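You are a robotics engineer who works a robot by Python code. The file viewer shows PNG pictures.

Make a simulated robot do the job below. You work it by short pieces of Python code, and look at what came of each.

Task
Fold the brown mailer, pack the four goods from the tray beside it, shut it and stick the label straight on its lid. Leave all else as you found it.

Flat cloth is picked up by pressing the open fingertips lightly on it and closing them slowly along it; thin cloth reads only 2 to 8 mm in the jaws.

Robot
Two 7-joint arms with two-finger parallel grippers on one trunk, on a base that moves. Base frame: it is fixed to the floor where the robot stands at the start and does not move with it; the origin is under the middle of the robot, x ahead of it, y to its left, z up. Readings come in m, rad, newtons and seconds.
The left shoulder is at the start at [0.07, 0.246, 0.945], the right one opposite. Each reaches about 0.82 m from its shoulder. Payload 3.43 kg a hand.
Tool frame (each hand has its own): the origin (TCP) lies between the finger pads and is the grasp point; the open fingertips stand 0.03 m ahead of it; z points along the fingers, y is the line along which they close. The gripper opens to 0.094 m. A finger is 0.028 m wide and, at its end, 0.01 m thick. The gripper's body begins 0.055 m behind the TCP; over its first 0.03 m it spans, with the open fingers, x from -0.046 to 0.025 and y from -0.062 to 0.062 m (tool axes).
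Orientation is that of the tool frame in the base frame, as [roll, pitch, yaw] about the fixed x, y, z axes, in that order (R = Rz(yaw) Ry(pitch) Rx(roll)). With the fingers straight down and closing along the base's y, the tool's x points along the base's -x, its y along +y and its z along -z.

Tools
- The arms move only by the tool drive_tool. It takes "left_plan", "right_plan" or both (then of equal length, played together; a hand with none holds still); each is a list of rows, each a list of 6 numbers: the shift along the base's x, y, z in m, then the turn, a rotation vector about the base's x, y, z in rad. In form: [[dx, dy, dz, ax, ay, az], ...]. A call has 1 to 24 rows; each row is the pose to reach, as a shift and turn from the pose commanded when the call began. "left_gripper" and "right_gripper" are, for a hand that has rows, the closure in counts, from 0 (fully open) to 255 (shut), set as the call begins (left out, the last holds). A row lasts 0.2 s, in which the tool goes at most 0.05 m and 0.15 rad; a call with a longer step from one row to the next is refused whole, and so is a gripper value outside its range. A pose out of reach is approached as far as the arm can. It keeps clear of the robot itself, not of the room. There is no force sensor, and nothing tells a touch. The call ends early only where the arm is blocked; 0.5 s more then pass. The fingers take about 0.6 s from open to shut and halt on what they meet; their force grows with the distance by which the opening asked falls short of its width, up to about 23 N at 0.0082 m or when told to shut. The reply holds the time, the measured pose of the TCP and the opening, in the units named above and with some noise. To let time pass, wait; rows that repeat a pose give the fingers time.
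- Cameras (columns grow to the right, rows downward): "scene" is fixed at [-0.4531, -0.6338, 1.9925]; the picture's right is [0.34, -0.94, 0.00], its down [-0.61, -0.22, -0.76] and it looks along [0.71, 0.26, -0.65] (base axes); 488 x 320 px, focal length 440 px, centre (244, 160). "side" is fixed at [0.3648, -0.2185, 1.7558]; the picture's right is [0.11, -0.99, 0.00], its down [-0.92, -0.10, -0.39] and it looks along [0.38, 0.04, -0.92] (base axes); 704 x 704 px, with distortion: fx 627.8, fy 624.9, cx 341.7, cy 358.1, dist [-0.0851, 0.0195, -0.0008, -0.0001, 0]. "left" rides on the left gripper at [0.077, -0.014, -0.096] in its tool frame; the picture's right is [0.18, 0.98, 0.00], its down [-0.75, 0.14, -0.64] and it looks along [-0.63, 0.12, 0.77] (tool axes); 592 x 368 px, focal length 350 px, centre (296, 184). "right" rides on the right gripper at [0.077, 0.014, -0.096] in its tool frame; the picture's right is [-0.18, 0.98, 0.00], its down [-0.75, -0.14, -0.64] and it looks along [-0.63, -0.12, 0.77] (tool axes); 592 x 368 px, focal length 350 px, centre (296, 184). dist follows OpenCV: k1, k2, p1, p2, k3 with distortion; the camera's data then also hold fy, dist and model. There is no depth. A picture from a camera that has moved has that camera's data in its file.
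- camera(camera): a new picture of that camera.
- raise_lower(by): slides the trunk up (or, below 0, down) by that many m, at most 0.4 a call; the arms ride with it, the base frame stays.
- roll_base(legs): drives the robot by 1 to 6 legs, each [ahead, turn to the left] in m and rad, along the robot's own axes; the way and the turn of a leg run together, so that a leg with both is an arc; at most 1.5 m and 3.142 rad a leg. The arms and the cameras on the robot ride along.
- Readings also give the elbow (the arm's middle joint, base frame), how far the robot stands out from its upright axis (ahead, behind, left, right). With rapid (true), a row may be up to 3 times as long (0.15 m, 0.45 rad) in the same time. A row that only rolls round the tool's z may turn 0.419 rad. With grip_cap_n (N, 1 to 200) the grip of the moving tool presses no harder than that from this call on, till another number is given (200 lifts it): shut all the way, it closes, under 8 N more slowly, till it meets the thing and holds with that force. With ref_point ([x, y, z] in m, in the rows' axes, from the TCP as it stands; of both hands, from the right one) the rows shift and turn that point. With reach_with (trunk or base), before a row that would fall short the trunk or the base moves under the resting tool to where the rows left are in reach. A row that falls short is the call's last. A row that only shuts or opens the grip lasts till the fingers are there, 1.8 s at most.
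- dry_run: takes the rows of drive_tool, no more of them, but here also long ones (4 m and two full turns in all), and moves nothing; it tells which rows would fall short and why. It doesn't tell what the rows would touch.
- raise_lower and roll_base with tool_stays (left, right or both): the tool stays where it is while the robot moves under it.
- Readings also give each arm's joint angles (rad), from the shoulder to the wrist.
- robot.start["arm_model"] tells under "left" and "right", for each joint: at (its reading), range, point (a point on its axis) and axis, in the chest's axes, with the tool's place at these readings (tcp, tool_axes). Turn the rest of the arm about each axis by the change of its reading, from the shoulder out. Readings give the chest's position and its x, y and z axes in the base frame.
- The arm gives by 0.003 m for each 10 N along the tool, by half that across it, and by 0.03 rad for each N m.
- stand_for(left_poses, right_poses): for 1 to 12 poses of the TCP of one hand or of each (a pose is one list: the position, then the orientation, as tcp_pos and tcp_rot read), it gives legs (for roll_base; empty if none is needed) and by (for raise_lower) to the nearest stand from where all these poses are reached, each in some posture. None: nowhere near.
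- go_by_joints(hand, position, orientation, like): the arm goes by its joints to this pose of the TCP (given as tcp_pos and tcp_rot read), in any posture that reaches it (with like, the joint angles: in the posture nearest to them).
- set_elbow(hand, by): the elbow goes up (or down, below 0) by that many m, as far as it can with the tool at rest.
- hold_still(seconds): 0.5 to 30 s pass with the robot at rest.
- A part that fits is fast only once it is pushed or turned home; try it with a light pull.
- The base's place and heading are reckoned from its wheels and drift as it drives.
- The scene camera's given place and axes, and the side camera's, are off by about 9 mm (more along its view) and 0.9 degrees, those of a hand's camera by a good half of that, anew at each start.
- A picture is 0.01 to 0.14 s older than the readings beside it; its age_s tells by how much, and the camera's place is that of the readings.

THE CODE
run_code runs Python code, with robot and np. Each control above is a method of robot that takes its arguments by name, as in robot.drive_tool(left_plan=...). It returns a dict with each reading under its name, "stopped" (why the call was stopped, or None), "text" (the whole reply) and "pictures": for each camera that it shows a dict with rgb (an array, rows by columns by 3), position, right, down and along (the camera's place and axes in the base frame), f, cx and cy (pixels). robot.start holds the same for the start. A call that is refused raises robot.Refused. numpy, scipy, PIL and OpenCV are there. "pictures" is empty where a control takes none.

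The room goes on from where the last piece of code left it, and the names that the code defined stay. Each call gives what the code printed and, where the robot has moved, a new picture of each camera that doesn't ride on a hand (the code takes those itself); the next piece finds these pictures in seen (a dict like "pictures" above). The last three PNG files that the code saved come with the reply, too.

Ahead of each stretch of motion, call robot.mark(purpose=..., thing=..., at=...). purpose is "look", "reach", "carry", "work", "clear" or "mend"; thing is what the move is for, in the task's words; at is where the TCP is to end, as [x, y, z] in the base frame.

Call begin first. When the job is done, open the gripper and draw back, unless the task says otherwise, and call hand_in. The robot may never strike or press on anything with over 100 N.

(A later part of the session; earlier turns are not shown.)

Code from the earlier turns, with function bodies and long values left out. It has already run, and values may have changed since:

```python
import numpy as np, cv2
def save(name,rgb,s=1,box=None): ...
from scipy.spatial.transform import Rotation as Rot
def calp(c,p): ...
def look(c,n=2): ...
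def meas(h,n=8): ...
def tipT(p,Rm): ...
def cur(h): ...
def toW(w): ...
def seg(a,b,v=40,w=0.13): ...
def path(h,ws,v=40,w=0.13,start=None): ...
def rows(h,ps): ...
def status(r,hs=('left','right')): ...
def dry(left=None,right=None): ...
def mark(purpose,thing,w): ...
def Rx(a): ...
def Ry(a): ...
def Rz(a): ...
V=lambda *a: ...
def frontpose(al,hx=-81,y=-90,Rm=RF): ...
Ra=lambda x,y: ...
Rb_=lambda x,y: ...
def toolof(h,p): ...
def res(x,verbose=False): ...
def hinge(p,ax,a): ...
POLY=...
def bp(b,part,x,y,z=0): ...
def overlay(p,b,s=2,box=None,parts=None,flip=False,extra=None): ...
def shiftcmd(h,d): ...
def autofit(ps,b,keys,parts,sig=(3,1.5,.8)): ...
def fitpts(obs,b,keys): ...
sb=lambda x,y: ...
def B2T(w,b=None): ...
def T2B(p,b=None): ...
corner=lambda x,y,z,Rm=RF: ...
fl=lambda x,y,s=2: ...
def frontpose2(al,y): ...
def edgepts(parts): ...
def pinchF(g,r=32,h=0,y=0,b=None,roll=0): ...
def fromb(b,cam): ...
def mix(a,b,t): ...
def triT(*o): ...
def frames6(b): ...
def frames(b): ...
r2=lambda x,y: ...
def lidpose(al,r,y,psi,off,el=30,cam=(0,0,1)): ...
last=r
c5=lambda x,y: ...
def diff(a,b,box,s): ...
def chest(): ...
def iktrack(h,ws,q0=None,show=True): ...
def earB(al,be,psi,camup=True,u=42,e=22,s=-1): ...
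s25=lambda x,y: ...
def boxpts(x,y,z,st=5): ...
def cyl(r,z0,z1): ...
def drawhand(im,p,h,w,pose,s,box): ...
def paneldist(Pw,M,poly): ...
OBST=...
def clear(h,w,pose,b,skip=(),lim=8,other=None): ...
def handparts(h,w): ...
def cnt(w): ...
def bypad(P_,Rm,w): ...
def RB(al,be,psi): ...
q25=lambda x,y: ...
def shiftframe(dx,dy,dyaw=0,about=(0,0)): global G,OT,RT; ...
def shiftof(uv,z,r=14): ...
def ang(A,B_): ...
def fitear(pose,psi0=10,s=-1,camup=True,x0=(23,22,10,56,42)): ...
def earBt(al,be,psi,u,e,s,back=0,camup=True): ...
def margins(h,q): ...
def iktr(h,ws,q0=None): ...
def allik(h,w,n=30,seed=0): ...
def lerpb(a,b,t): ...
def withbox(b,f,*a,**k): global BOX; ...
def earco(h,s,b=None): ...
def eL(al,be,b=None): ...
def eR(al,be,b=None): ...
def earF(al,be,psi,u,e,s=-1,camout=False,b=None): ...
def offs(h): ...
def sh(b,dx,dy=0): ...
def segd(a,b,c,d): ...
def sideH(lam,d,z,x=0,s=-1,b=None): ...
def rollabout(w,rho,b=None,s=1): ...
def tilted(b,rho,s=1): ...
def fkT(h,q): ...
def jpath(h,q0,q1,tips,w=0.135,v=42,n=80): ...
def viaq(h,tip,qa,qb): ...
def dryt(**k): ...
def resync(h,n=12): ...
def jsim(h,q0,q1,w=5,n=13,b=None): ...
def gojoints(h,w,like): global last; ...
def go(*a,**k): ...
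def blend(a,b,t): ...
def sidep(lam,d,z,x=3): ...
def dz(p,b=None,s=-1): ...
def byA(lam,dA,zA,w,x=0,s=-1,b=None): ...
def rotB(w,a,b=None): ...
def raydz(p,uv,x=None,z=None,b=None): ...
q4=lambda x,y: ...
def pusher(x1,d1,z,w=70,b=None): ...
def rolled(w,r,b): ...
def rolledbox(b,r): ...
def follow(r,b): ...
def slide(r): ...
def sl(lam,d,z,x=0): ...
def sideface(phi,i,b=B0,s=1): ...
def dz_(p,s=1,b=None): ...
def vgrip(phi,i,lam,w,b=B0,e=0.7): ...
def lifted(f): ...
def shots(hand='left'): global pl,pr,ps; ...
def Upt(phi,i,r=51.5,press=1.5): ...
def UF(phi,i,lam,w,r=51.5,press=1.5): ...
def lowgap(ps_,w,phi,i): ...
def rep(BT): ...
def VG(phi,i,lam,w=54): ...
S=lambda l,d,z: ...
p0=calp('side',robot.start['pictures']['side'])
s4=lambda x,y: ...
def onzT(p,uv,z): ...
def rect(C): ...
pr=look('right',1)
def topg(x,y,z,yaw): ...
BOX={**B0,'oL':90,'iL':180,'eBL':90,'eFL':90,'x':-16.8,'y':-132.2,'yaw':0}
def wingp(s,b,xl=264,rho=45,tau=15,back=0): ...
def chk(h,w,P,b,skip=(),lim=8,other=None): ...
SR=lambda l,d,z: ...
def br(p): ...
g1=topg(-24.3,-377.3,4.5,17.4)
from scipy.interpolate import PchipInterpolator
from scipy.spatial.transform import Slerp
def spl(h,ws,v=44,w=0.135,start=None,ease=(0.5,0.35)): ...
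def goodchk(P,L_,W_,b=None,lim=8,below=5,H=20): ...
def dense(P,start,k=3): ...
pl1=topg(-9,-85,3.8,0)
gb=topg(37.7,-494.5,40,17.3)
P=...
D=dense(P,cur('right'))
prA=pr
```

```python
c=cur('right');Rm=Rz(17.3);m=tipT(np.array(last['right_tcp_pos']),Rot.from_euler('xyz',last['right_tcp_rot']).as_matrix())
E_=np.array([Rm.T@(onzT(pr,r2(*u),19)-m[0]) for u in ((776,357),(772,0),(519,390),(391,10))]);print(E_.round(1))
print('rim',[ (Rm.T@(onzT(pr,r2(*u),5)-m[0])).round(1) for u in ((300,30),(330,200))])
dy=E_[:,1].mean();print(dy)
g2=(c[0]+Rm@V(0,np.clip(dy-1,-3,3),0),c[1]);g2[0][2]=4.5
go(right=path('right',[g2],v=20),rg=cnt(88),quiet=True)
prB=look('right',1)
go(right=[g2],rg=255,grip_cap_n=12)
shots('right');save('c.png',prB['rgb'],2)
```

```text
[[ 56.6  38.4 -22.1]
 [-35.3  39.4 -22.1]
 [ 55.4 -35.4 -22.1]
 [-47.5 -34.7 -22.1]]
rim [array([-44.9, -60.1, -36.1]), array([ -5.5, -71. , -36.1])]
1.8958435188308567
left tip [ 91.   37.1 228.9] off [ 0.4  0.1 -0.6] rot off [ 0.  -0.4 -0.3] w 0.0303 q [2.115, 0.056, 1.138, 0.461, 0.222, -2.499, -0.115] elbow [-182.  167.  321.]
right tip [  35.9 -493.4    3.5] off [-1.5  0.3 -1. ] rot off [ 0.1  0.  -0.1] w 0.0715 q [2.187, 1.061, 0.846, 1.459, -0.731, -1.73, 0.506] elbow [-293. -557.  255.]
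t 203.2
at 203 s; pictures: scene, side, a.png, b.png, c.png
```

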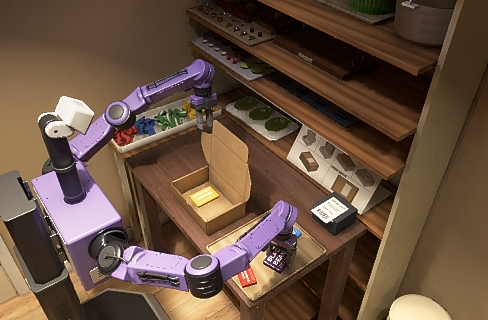

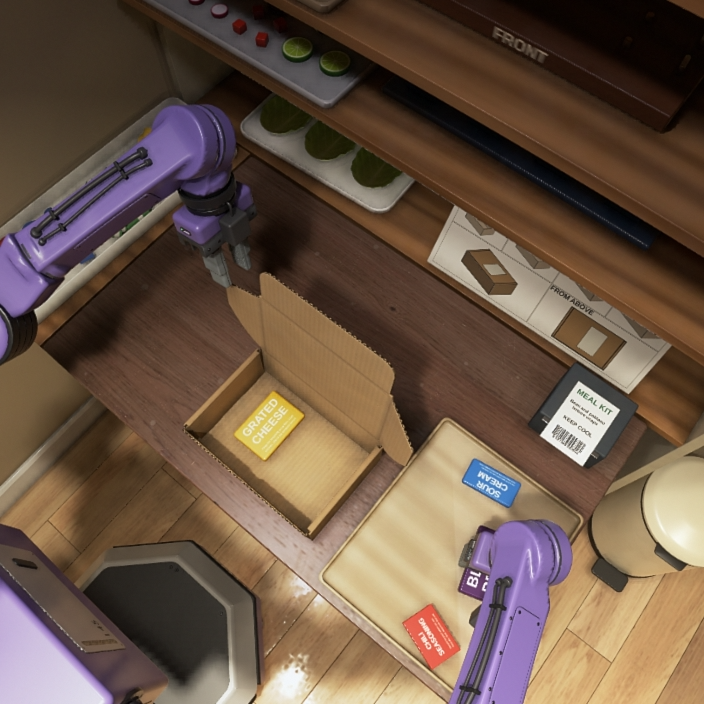

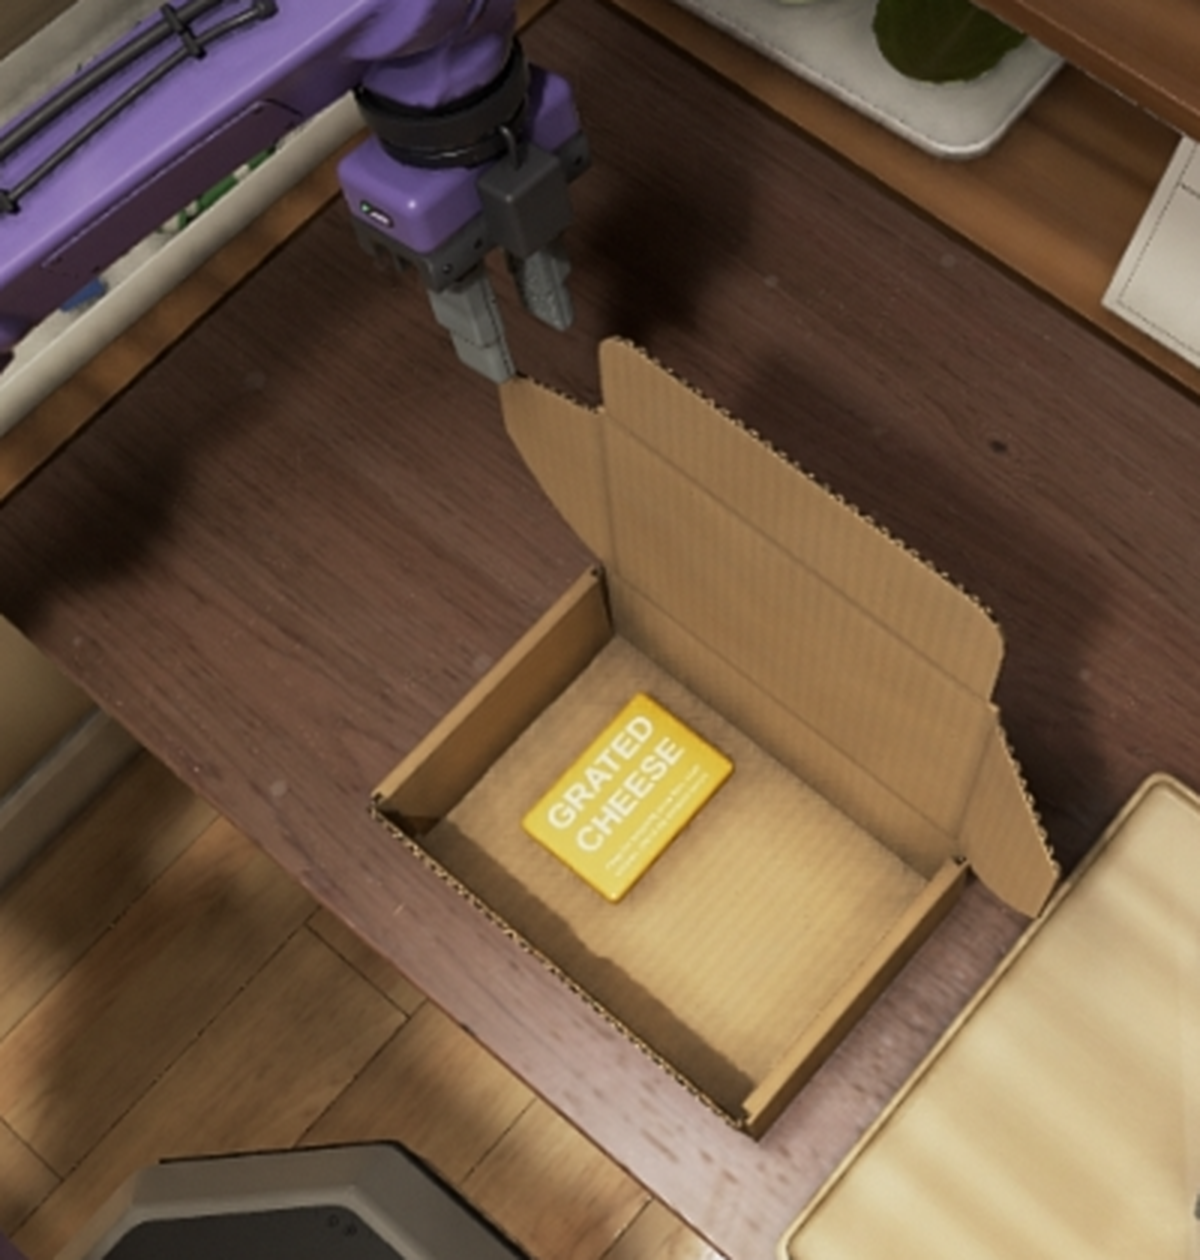

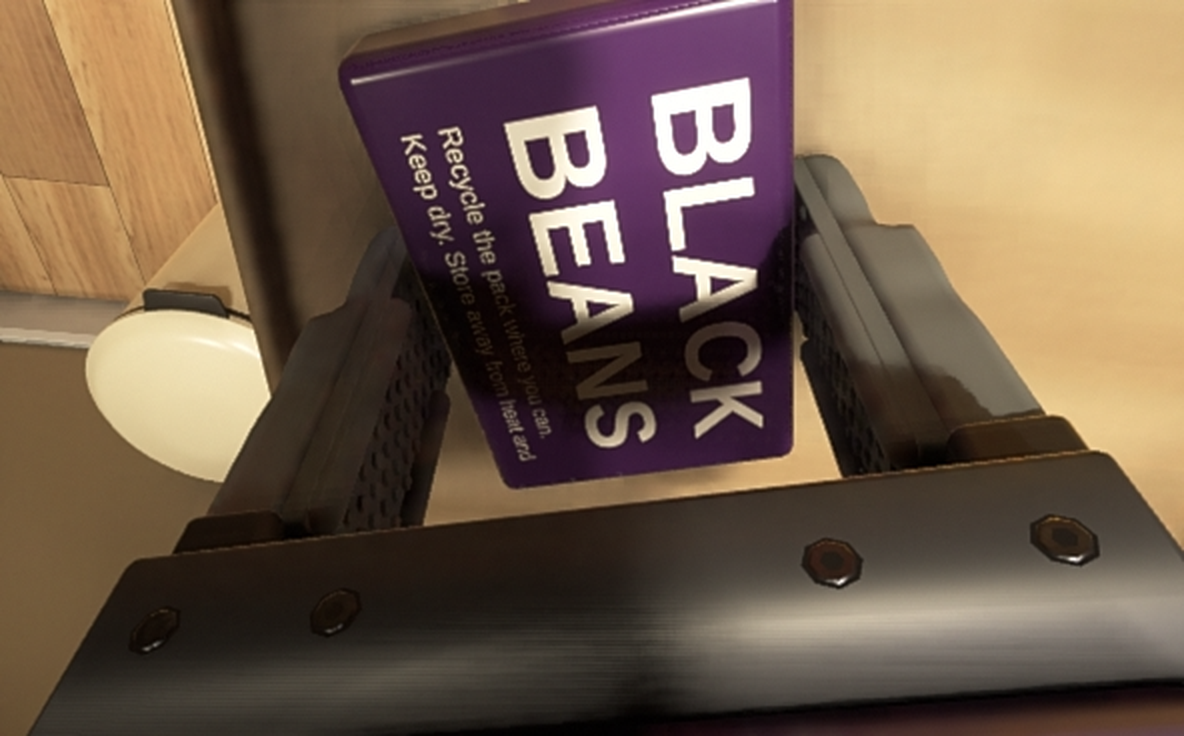

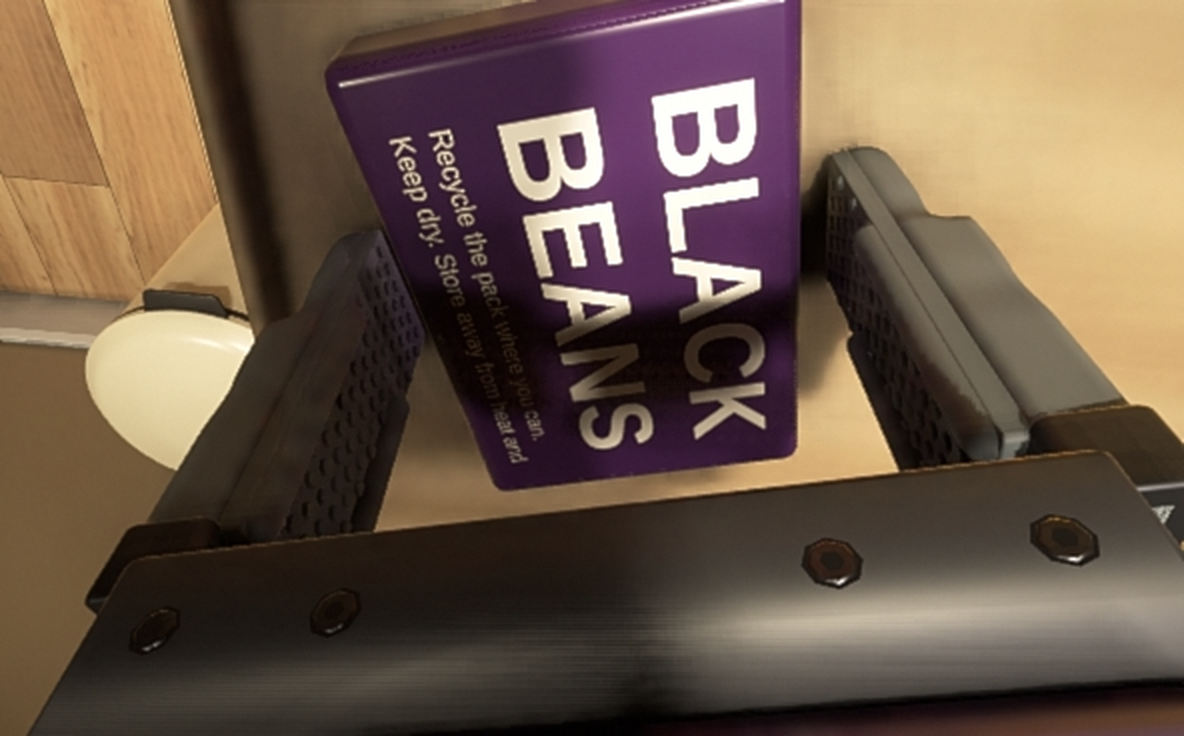

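```python
print(triT((prA,r2(526,50)),(prB,r2(496,122))),triT((prA,r2(651,24)),(prB,r2(650,96))),triT((prA,r2(748,327)),(prB,r2(765,431))))
pl2_=topg(-11,-180,3.6,0)
P=spl('right',[topg(30,-488,35,17),topg(-5,-430,82,13),topg(-32,-350,106,7),topg(-32,-270,112,2),topg(-20,-198,95,0),topg(-12,-181,50,0),topg(-11,-180,18,0),pl2_])
print(len(P));D=dense(P,cur('right'));goodchk(D,112,76,lim=12);chk('right',72,D[9:-3],BOX,lim=10)
mark('carry','black beans',pl2_)
go(right=P)
shots('right');prC=pr
```

```text
(array([   7.6, -515.4,   15.5]), np.float64(1.5)) (array([  -3.4, -491.3,   27.1]), np.float64(2.1)) (array([  62.1, -455.7,   30.2]), np.float64(1.8))
12
left tip [ 91.1  37.1 228.8] off [ 0.5  0.2 -0.7] rot off [ 0.  -0.4 -0.3] w 0.0303 q [2.115, 0.052, 1.138, 0.452, 0.229, -2.506, -0.112] elbow [-182.  165.  325.]
right tip [ -12.6 -177.3    4. ] off [-1.6  2.7  0.4] rot off [ 0.1 -0.1  0.2] w 0.0714 q [2.239, 0.473, 0.895, 1.754, -0.609, -1.412, 1.375] elbow [-211. -423.  337.]
t 206.2
at 206 s; pictures: scene, side, a.png, b.png
```

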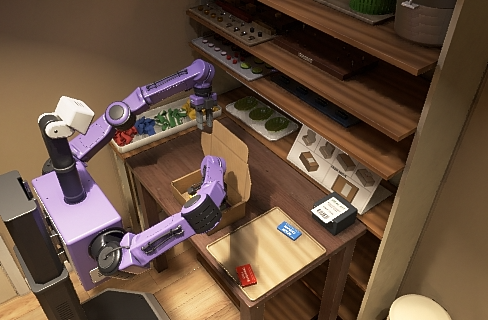

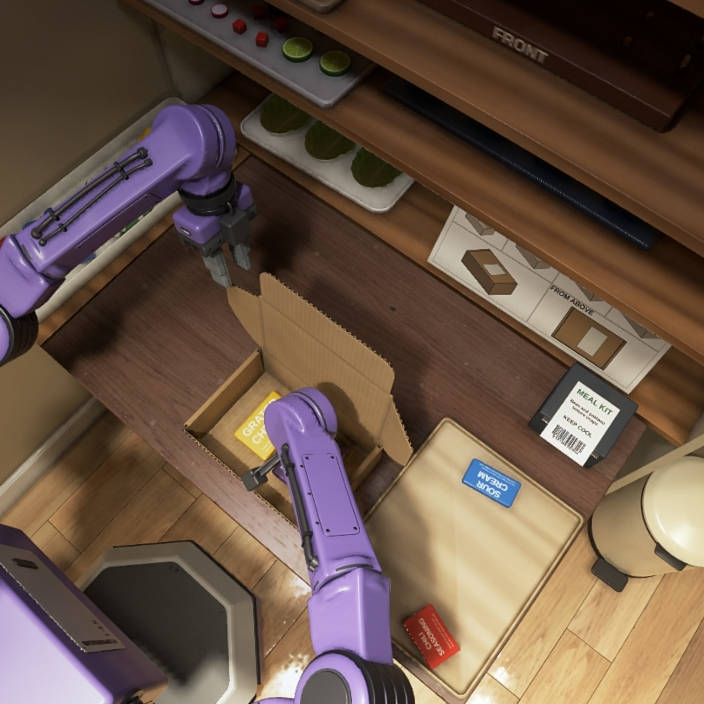

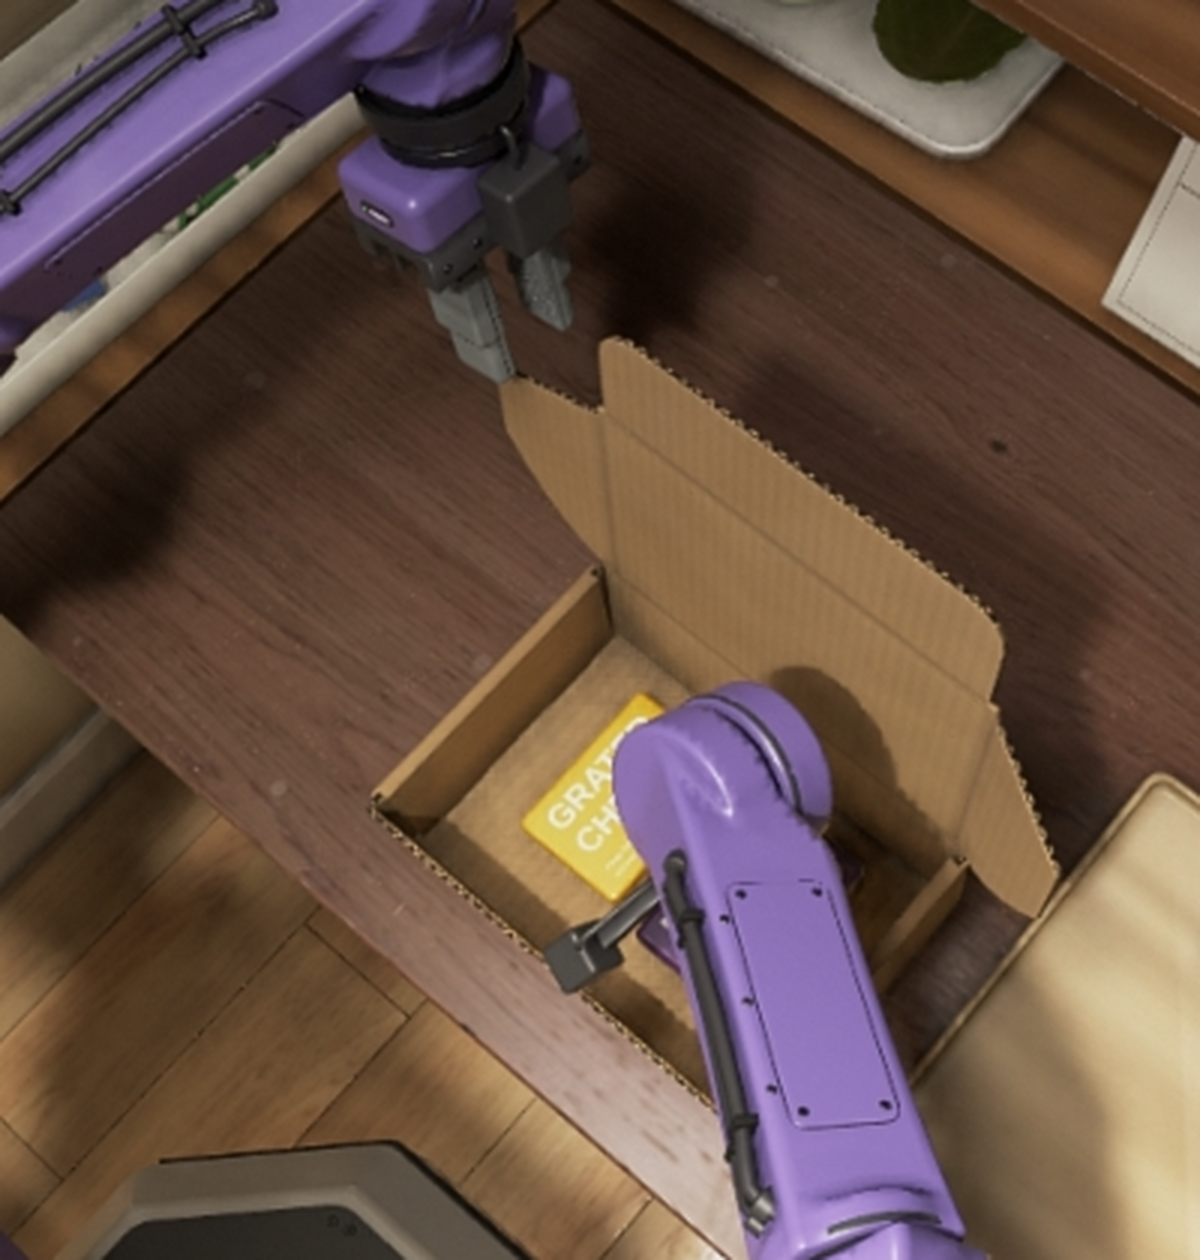

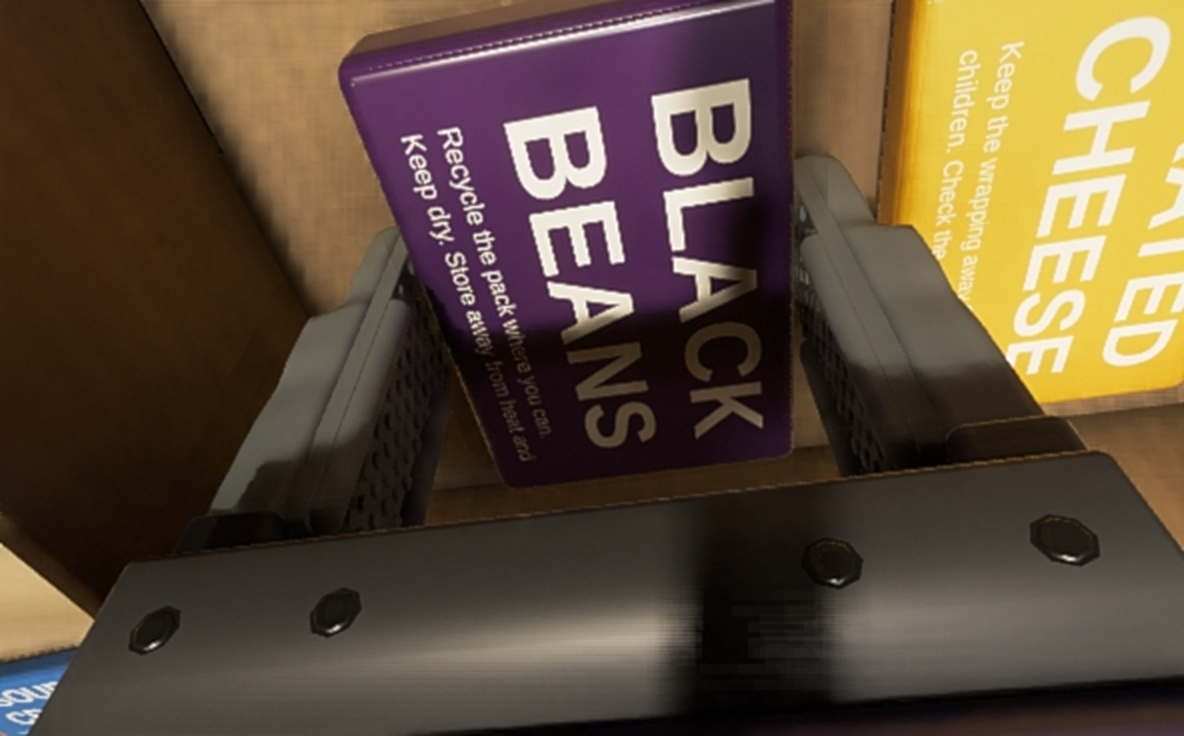

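```python
mark('clear','black beans',topg(-15,-190,90,0))
go(right=[pl2_],rg=cnt(83),quiet=True)
gs=topg(143,-422,38,-81.5)
P=spl('right',[topg(-11,-180,30,0),topg(-16,-190,80,-2),topg(-24,-245,104,-10),topg(-22,-330,106,-25),topg(25,-410,100,-45),topg(105,-428,75,-68),topg(140,-423,52,-80),gs])
D=dense(P,cur('right'));print(len(P));chk('right',83,D[3:14],BOX,lim=10);chk('right',60,D[12:],BOX,lim=15)
E=iktr('right',P);print(E[0].max(),E[1][-1].round(2))
go(right=P[:4],quiet=True)
mark('reach','sour cream',topg(144,-423,4,-81.5))
go(right=P[4:],rg=cnt(57))
shots('right');prA=pr
```

```text
14
right 3 [ -16. -195.   77.] ['f-/oR 10', 'f-/sR 5', 'f-/iR 4']
right 4 [ -19. -204.   87.] ['f-/oR 9', 'f-/sR 8', 'f-/iR 9']
right 29 [ 143. -422.   38.] ['f+/goods 14', 'f-/goods 14']
0.00018725405771191436 [ 2.1   0.46  0.56  0.86 -0.22 -1.67  2.01]
left tip [ 91.1  37.1 228.8] off [ 0.5  0.2 -0.7] rot off [ 0.  -0.4 -0.3] w 0.0303 q [2.114, 0.044, 1.138, 0.436, 0.239, -2.522, -0.105] elbow [-182.  164.  323.]
right tip [ 143.8 -423.6   39.2] off [ 0.8 -1.6  1.2] rot off [ 0.1 -0.  -0.2] w 0.0573 q [2.098, 0.445, 0.541, 0.841, -0.183, -1.682, 2.002] elbow [-189. -426.  292.]
t 211.1
at 211 s; pictures: scene, side, a.png, b.png
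```

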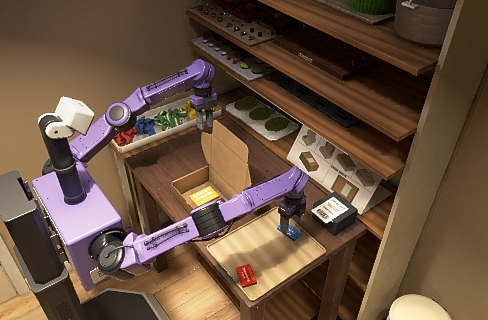

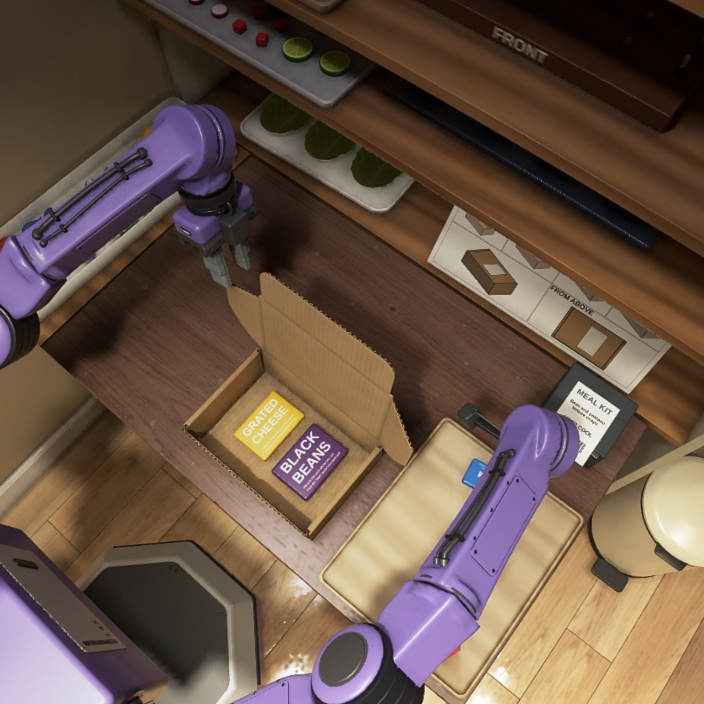

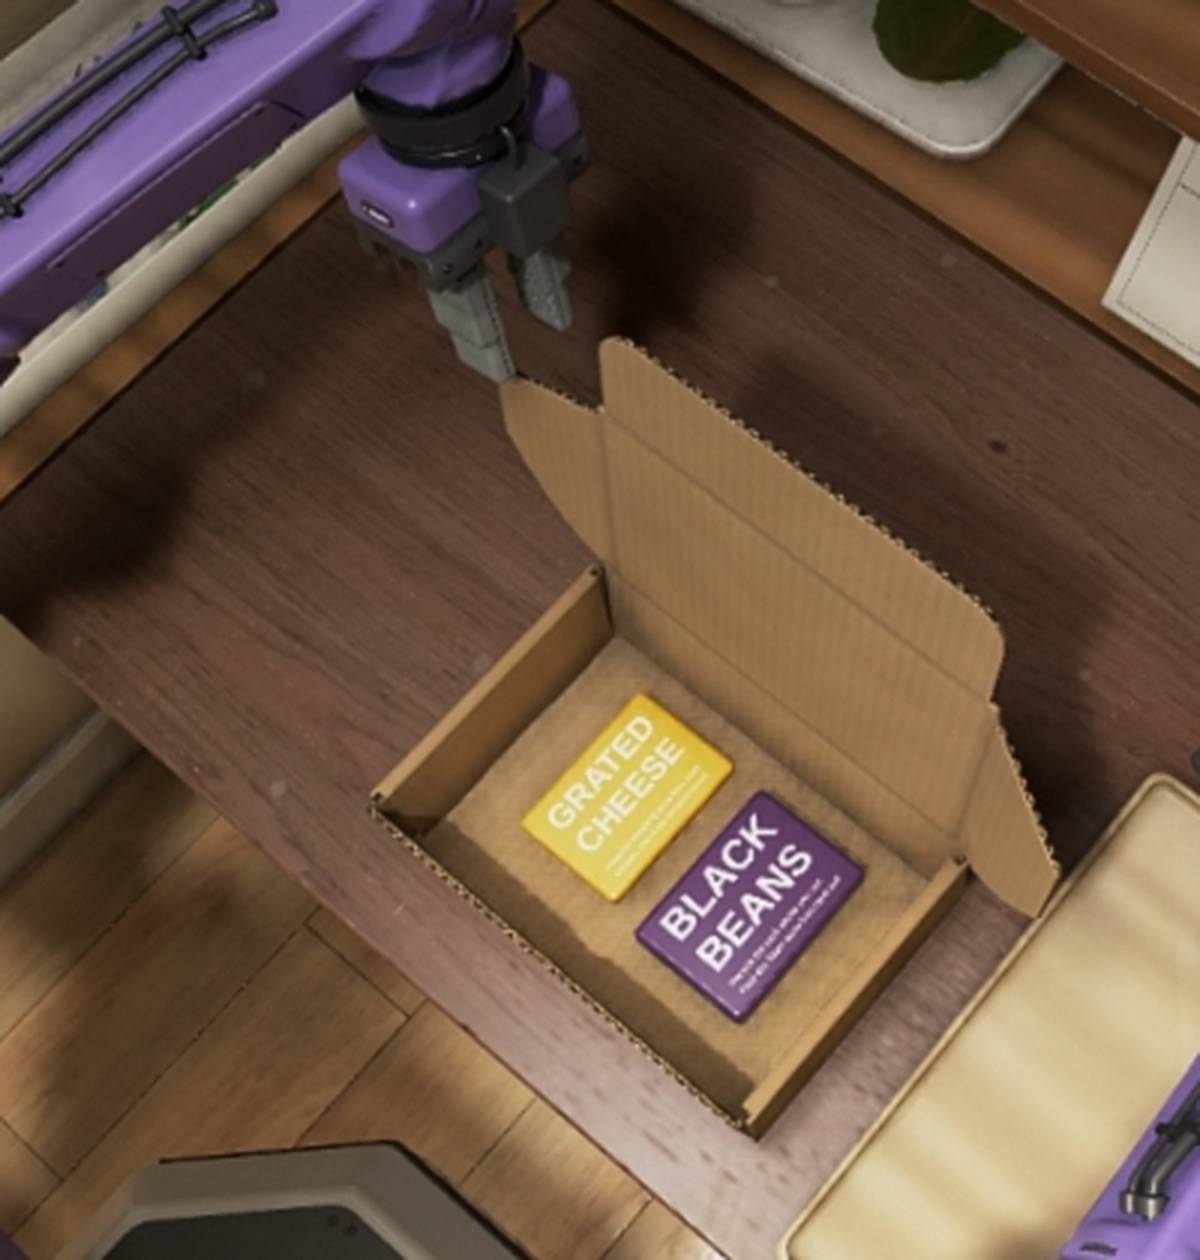

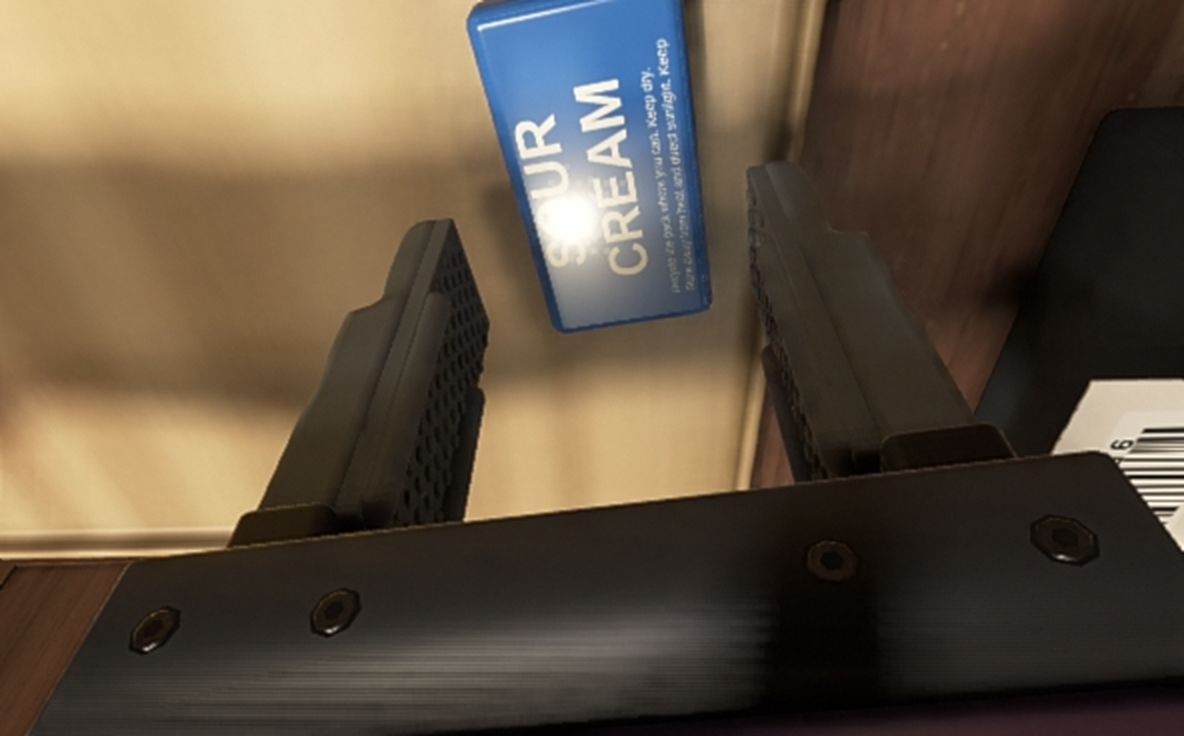

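```python
def mpose(h): return tipT(np.array(last[h+'_tcp_pos']),Rot.from_euler('xyz',last[h+'_tcp_rot']).as_matrix())
prLab=pr
c=cur('right');Rm=Rz(-81.5);m=mpose('right')
for z in (10,13):
    E_=np.array([Rm.T@(onzT(pr,r2(*u),z)-m[0]) for u in ((713,308),(682,0),(556,337),(464,10))]);print(E_.round(1),E_[:,1].mean())
print('rim foot',[ (Rm.T@(onzT(pr,r2(*u),1)-m[0])).round(1) for u in ((797,20),(780,130),(730,470))])
print('rim top',[ (Rm.T@(onzT(pr,r2(*u),10)-m[0])).round(1) for u in ((812,20),(797,130),(745,470))])
print(triT((p0,s4(768,335)),(pr,r2(713,308))),triT((p0,s4(718,436)),(pr,r2(556,337))),triT((p0,s4(524,329)),(pr,r2(464,10))))
print('label corner',triT((p0,s4(840,145)),(pr,r2(1091,379))))
```

```text
[[ 39.   25.5 -29.2]
 [-39.9  25.3 -29.2]
 [ 40.9 -19.6 -29.2]
 [-46.5 -19.5 -29.2]] 2.9229364304157226
[[ 36.8  25.3 -26.2]
 [-40.6  25.1 -26.2]
 [ 38.6 -18.9 -26.2]
 [-47.1 -18.8 -26.2]] 3.140634558594164
rim foot [array([-29. ,  50.4, -38.2]), array([ -4.6,  46.3, -38.2]), array([117.8,  26.5, -38.2])]
rim top [array([-31. ,  51.6, -29.2]), array([ -7.8,  48.4, -29.2]), array([108.3,  30.9, -29.2])]
(array([ 175.7, -462.2,    4.8]), np.float64(0.1)) (array([ 129.6, -469. ,    6.8]), np.float64(0.9)) (array([ 116.7, -383.5,    2. ]), np.float64(2.9))
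label corner (array([ 235.4, -436.5,   68. ]), np.float64(6.4))
at 211 s; pictures: none, as the robot has not moved
```

```python
g3=(c[0]+Rm@V(-4,0.5,0),c[1]);g3[0][2]=2.3
go(right=path('right',[g3],v=18),quiet=True)
prB=look('right',1)
go(right=[g3],rg=255,grip_cap_n=9)
shots('right');save('c.png',prB['rgb'],2)
```

```text
left tip [ 91.   37.2 228.9] off [ 0.4  0.2 -0.6] rot off [ 0.  -0.4 -0.3] w 0.0303 q [2.115, 0.051, 1.138, 0.45, 0.23, -2.51, -0.112] elbow [-182.  167.  319.]
right tip [ 142.2 -415.7    3.5] off [-0.7  2.3  1.2] rot off [ 0.1 -0.  -0.2] w 0.0432 q [2.056, 0.466, 0.559, 0.904, -0.26, -1.578, 1.995] elbow [-190. -430.  283.]
t 213.3
at 213 s; pictures: scene, side, a.png, b.png, c.png
```

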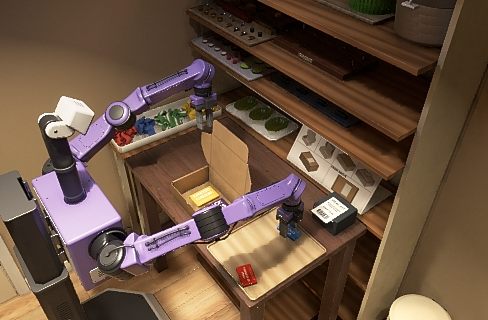

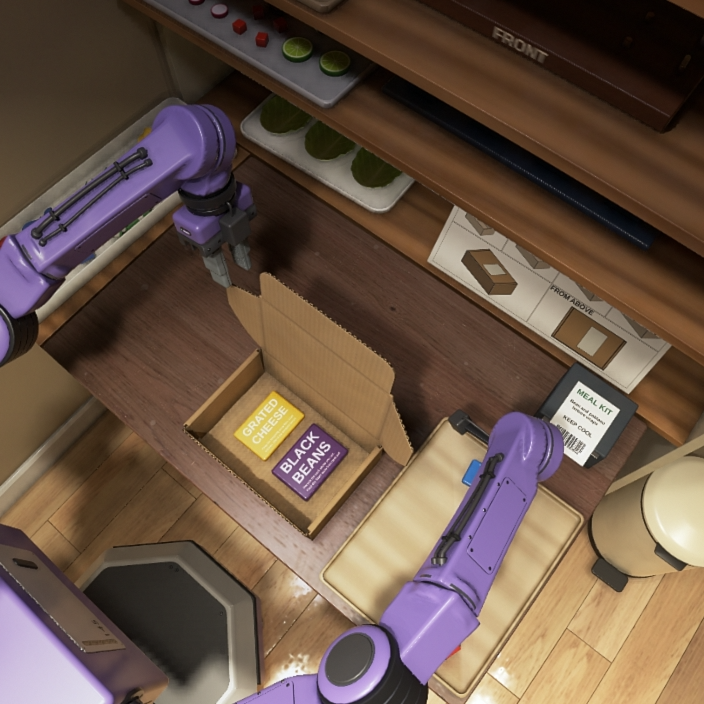

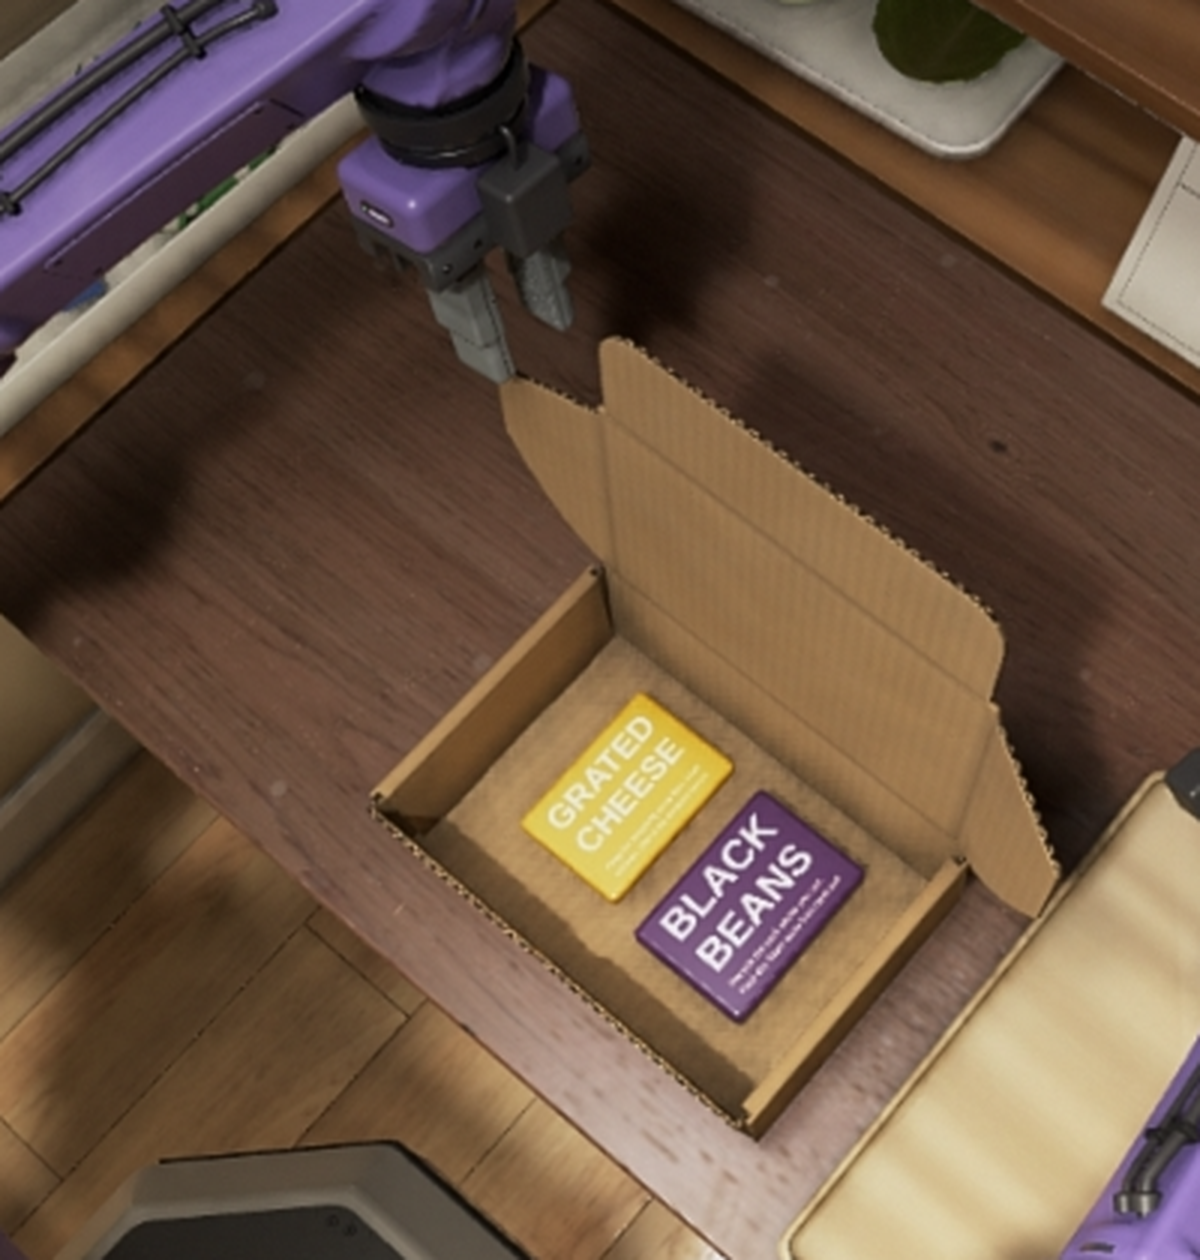

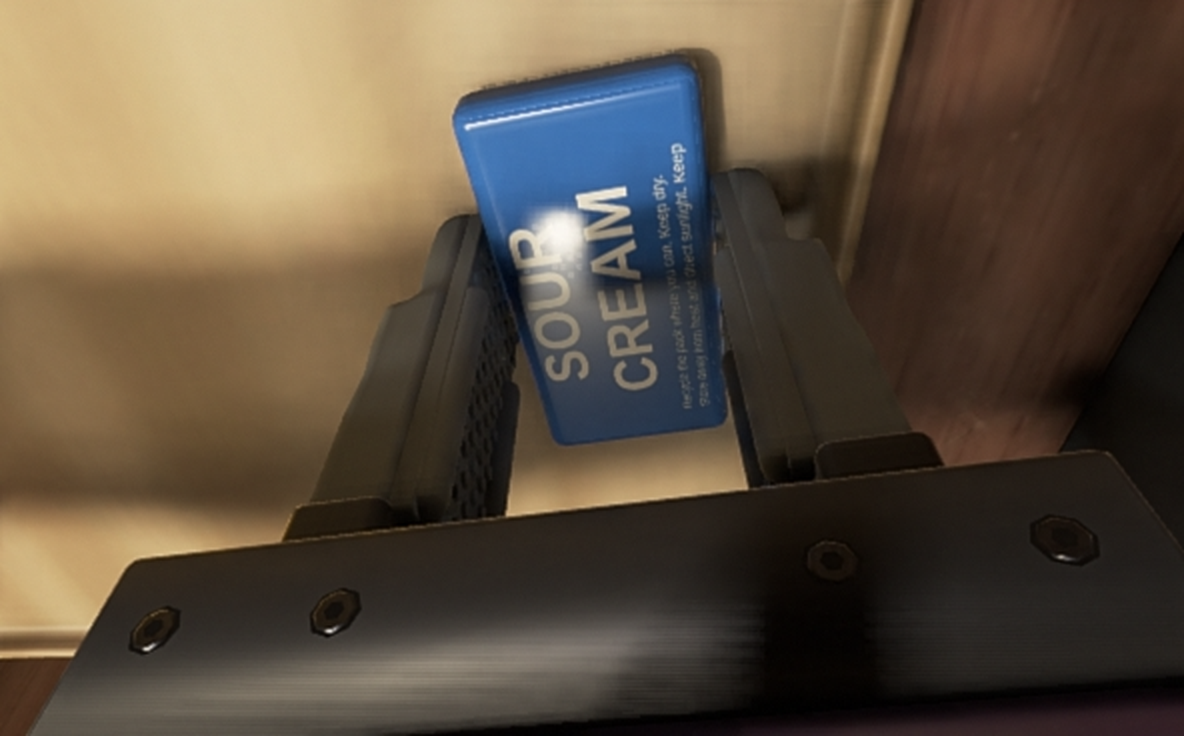

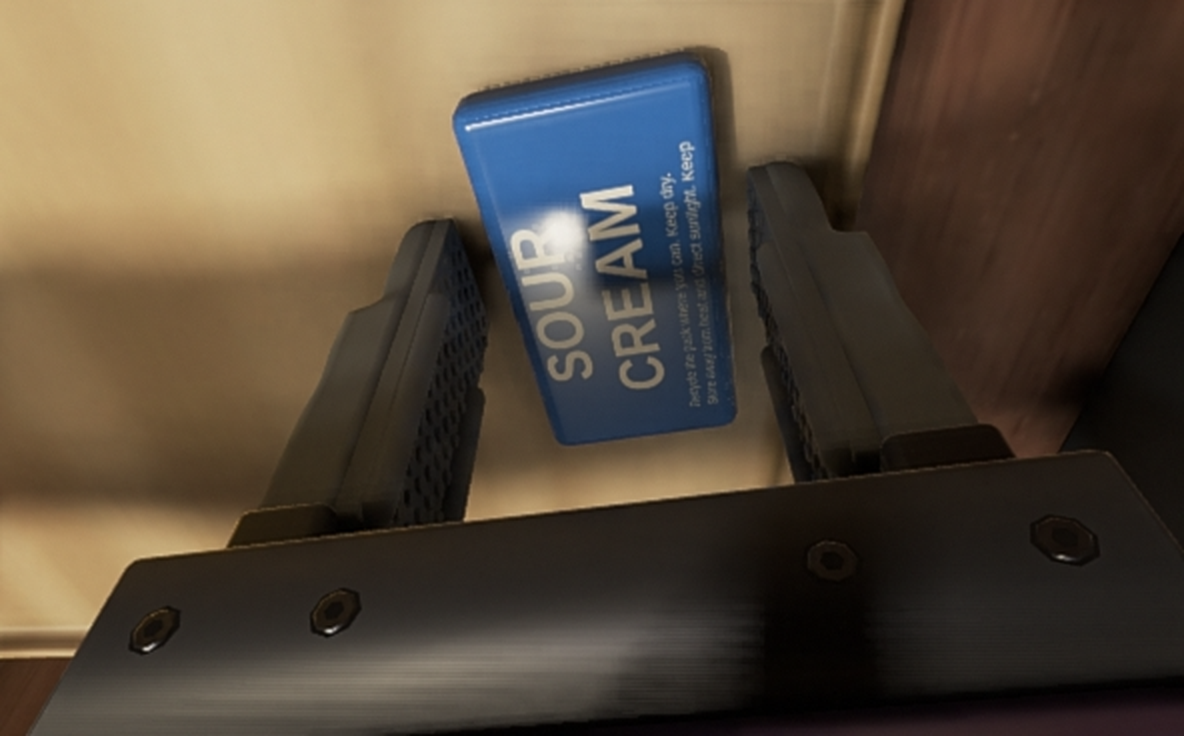

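```python
pl3=topg(-10,-87,18.5,0)
P=spl('right',[topg(136,-418,35,-79),topg(85,-420,80,-60),topg(5,-390,102,-36),topg(-30,-320,108,-18),topg(-30,-240,110,-6),topg(-20,-160,95,0),topg(-11,-95,55,0),topg(-10,-87,30,0),pl3])
print(len(P));D=dense(P,cur('right'))
import io,contextlib
def warn(f):
    s=io.StringIO()
    with contextlib.redirect_stdout(s): f()
    print(s.getvalue(),end='');return s.getvalue()
OBST.pop('goods',None)
w_=warn(lambda:(goodchk(D,90,48,lim=12),chk('right',44,D[6:],BOX,lim=12,other=('left',30,[cur('left')]))))
if not w_:
    mark('carry','sour cream',pl3)
    go(right=P)
    shots('right')
```

```text
17
left tip [ 91.1  37.3 228.8] off [ 0.5  0.3 -0.7] rot off [ 0.  -0.4 -0.3] w 0.0303 q [2.115, 0.052, 1.136, 0.452, 0.229, -2.506, -0.112] elbow [-182.  165.  322.]
right tip [ -9.6 -84.3  19.6] off [0.4 2.7 1.1] rot off [ 0.1 -0.1 -0.1] w 0.0429 q [2.218, 0.19, 0.951, 1.553, -0.468, -1.422, 1.433] elbow [-194. -346.  344.]
t 217.4
at 217 s; pictures: scene, side, a.png, b.png
```

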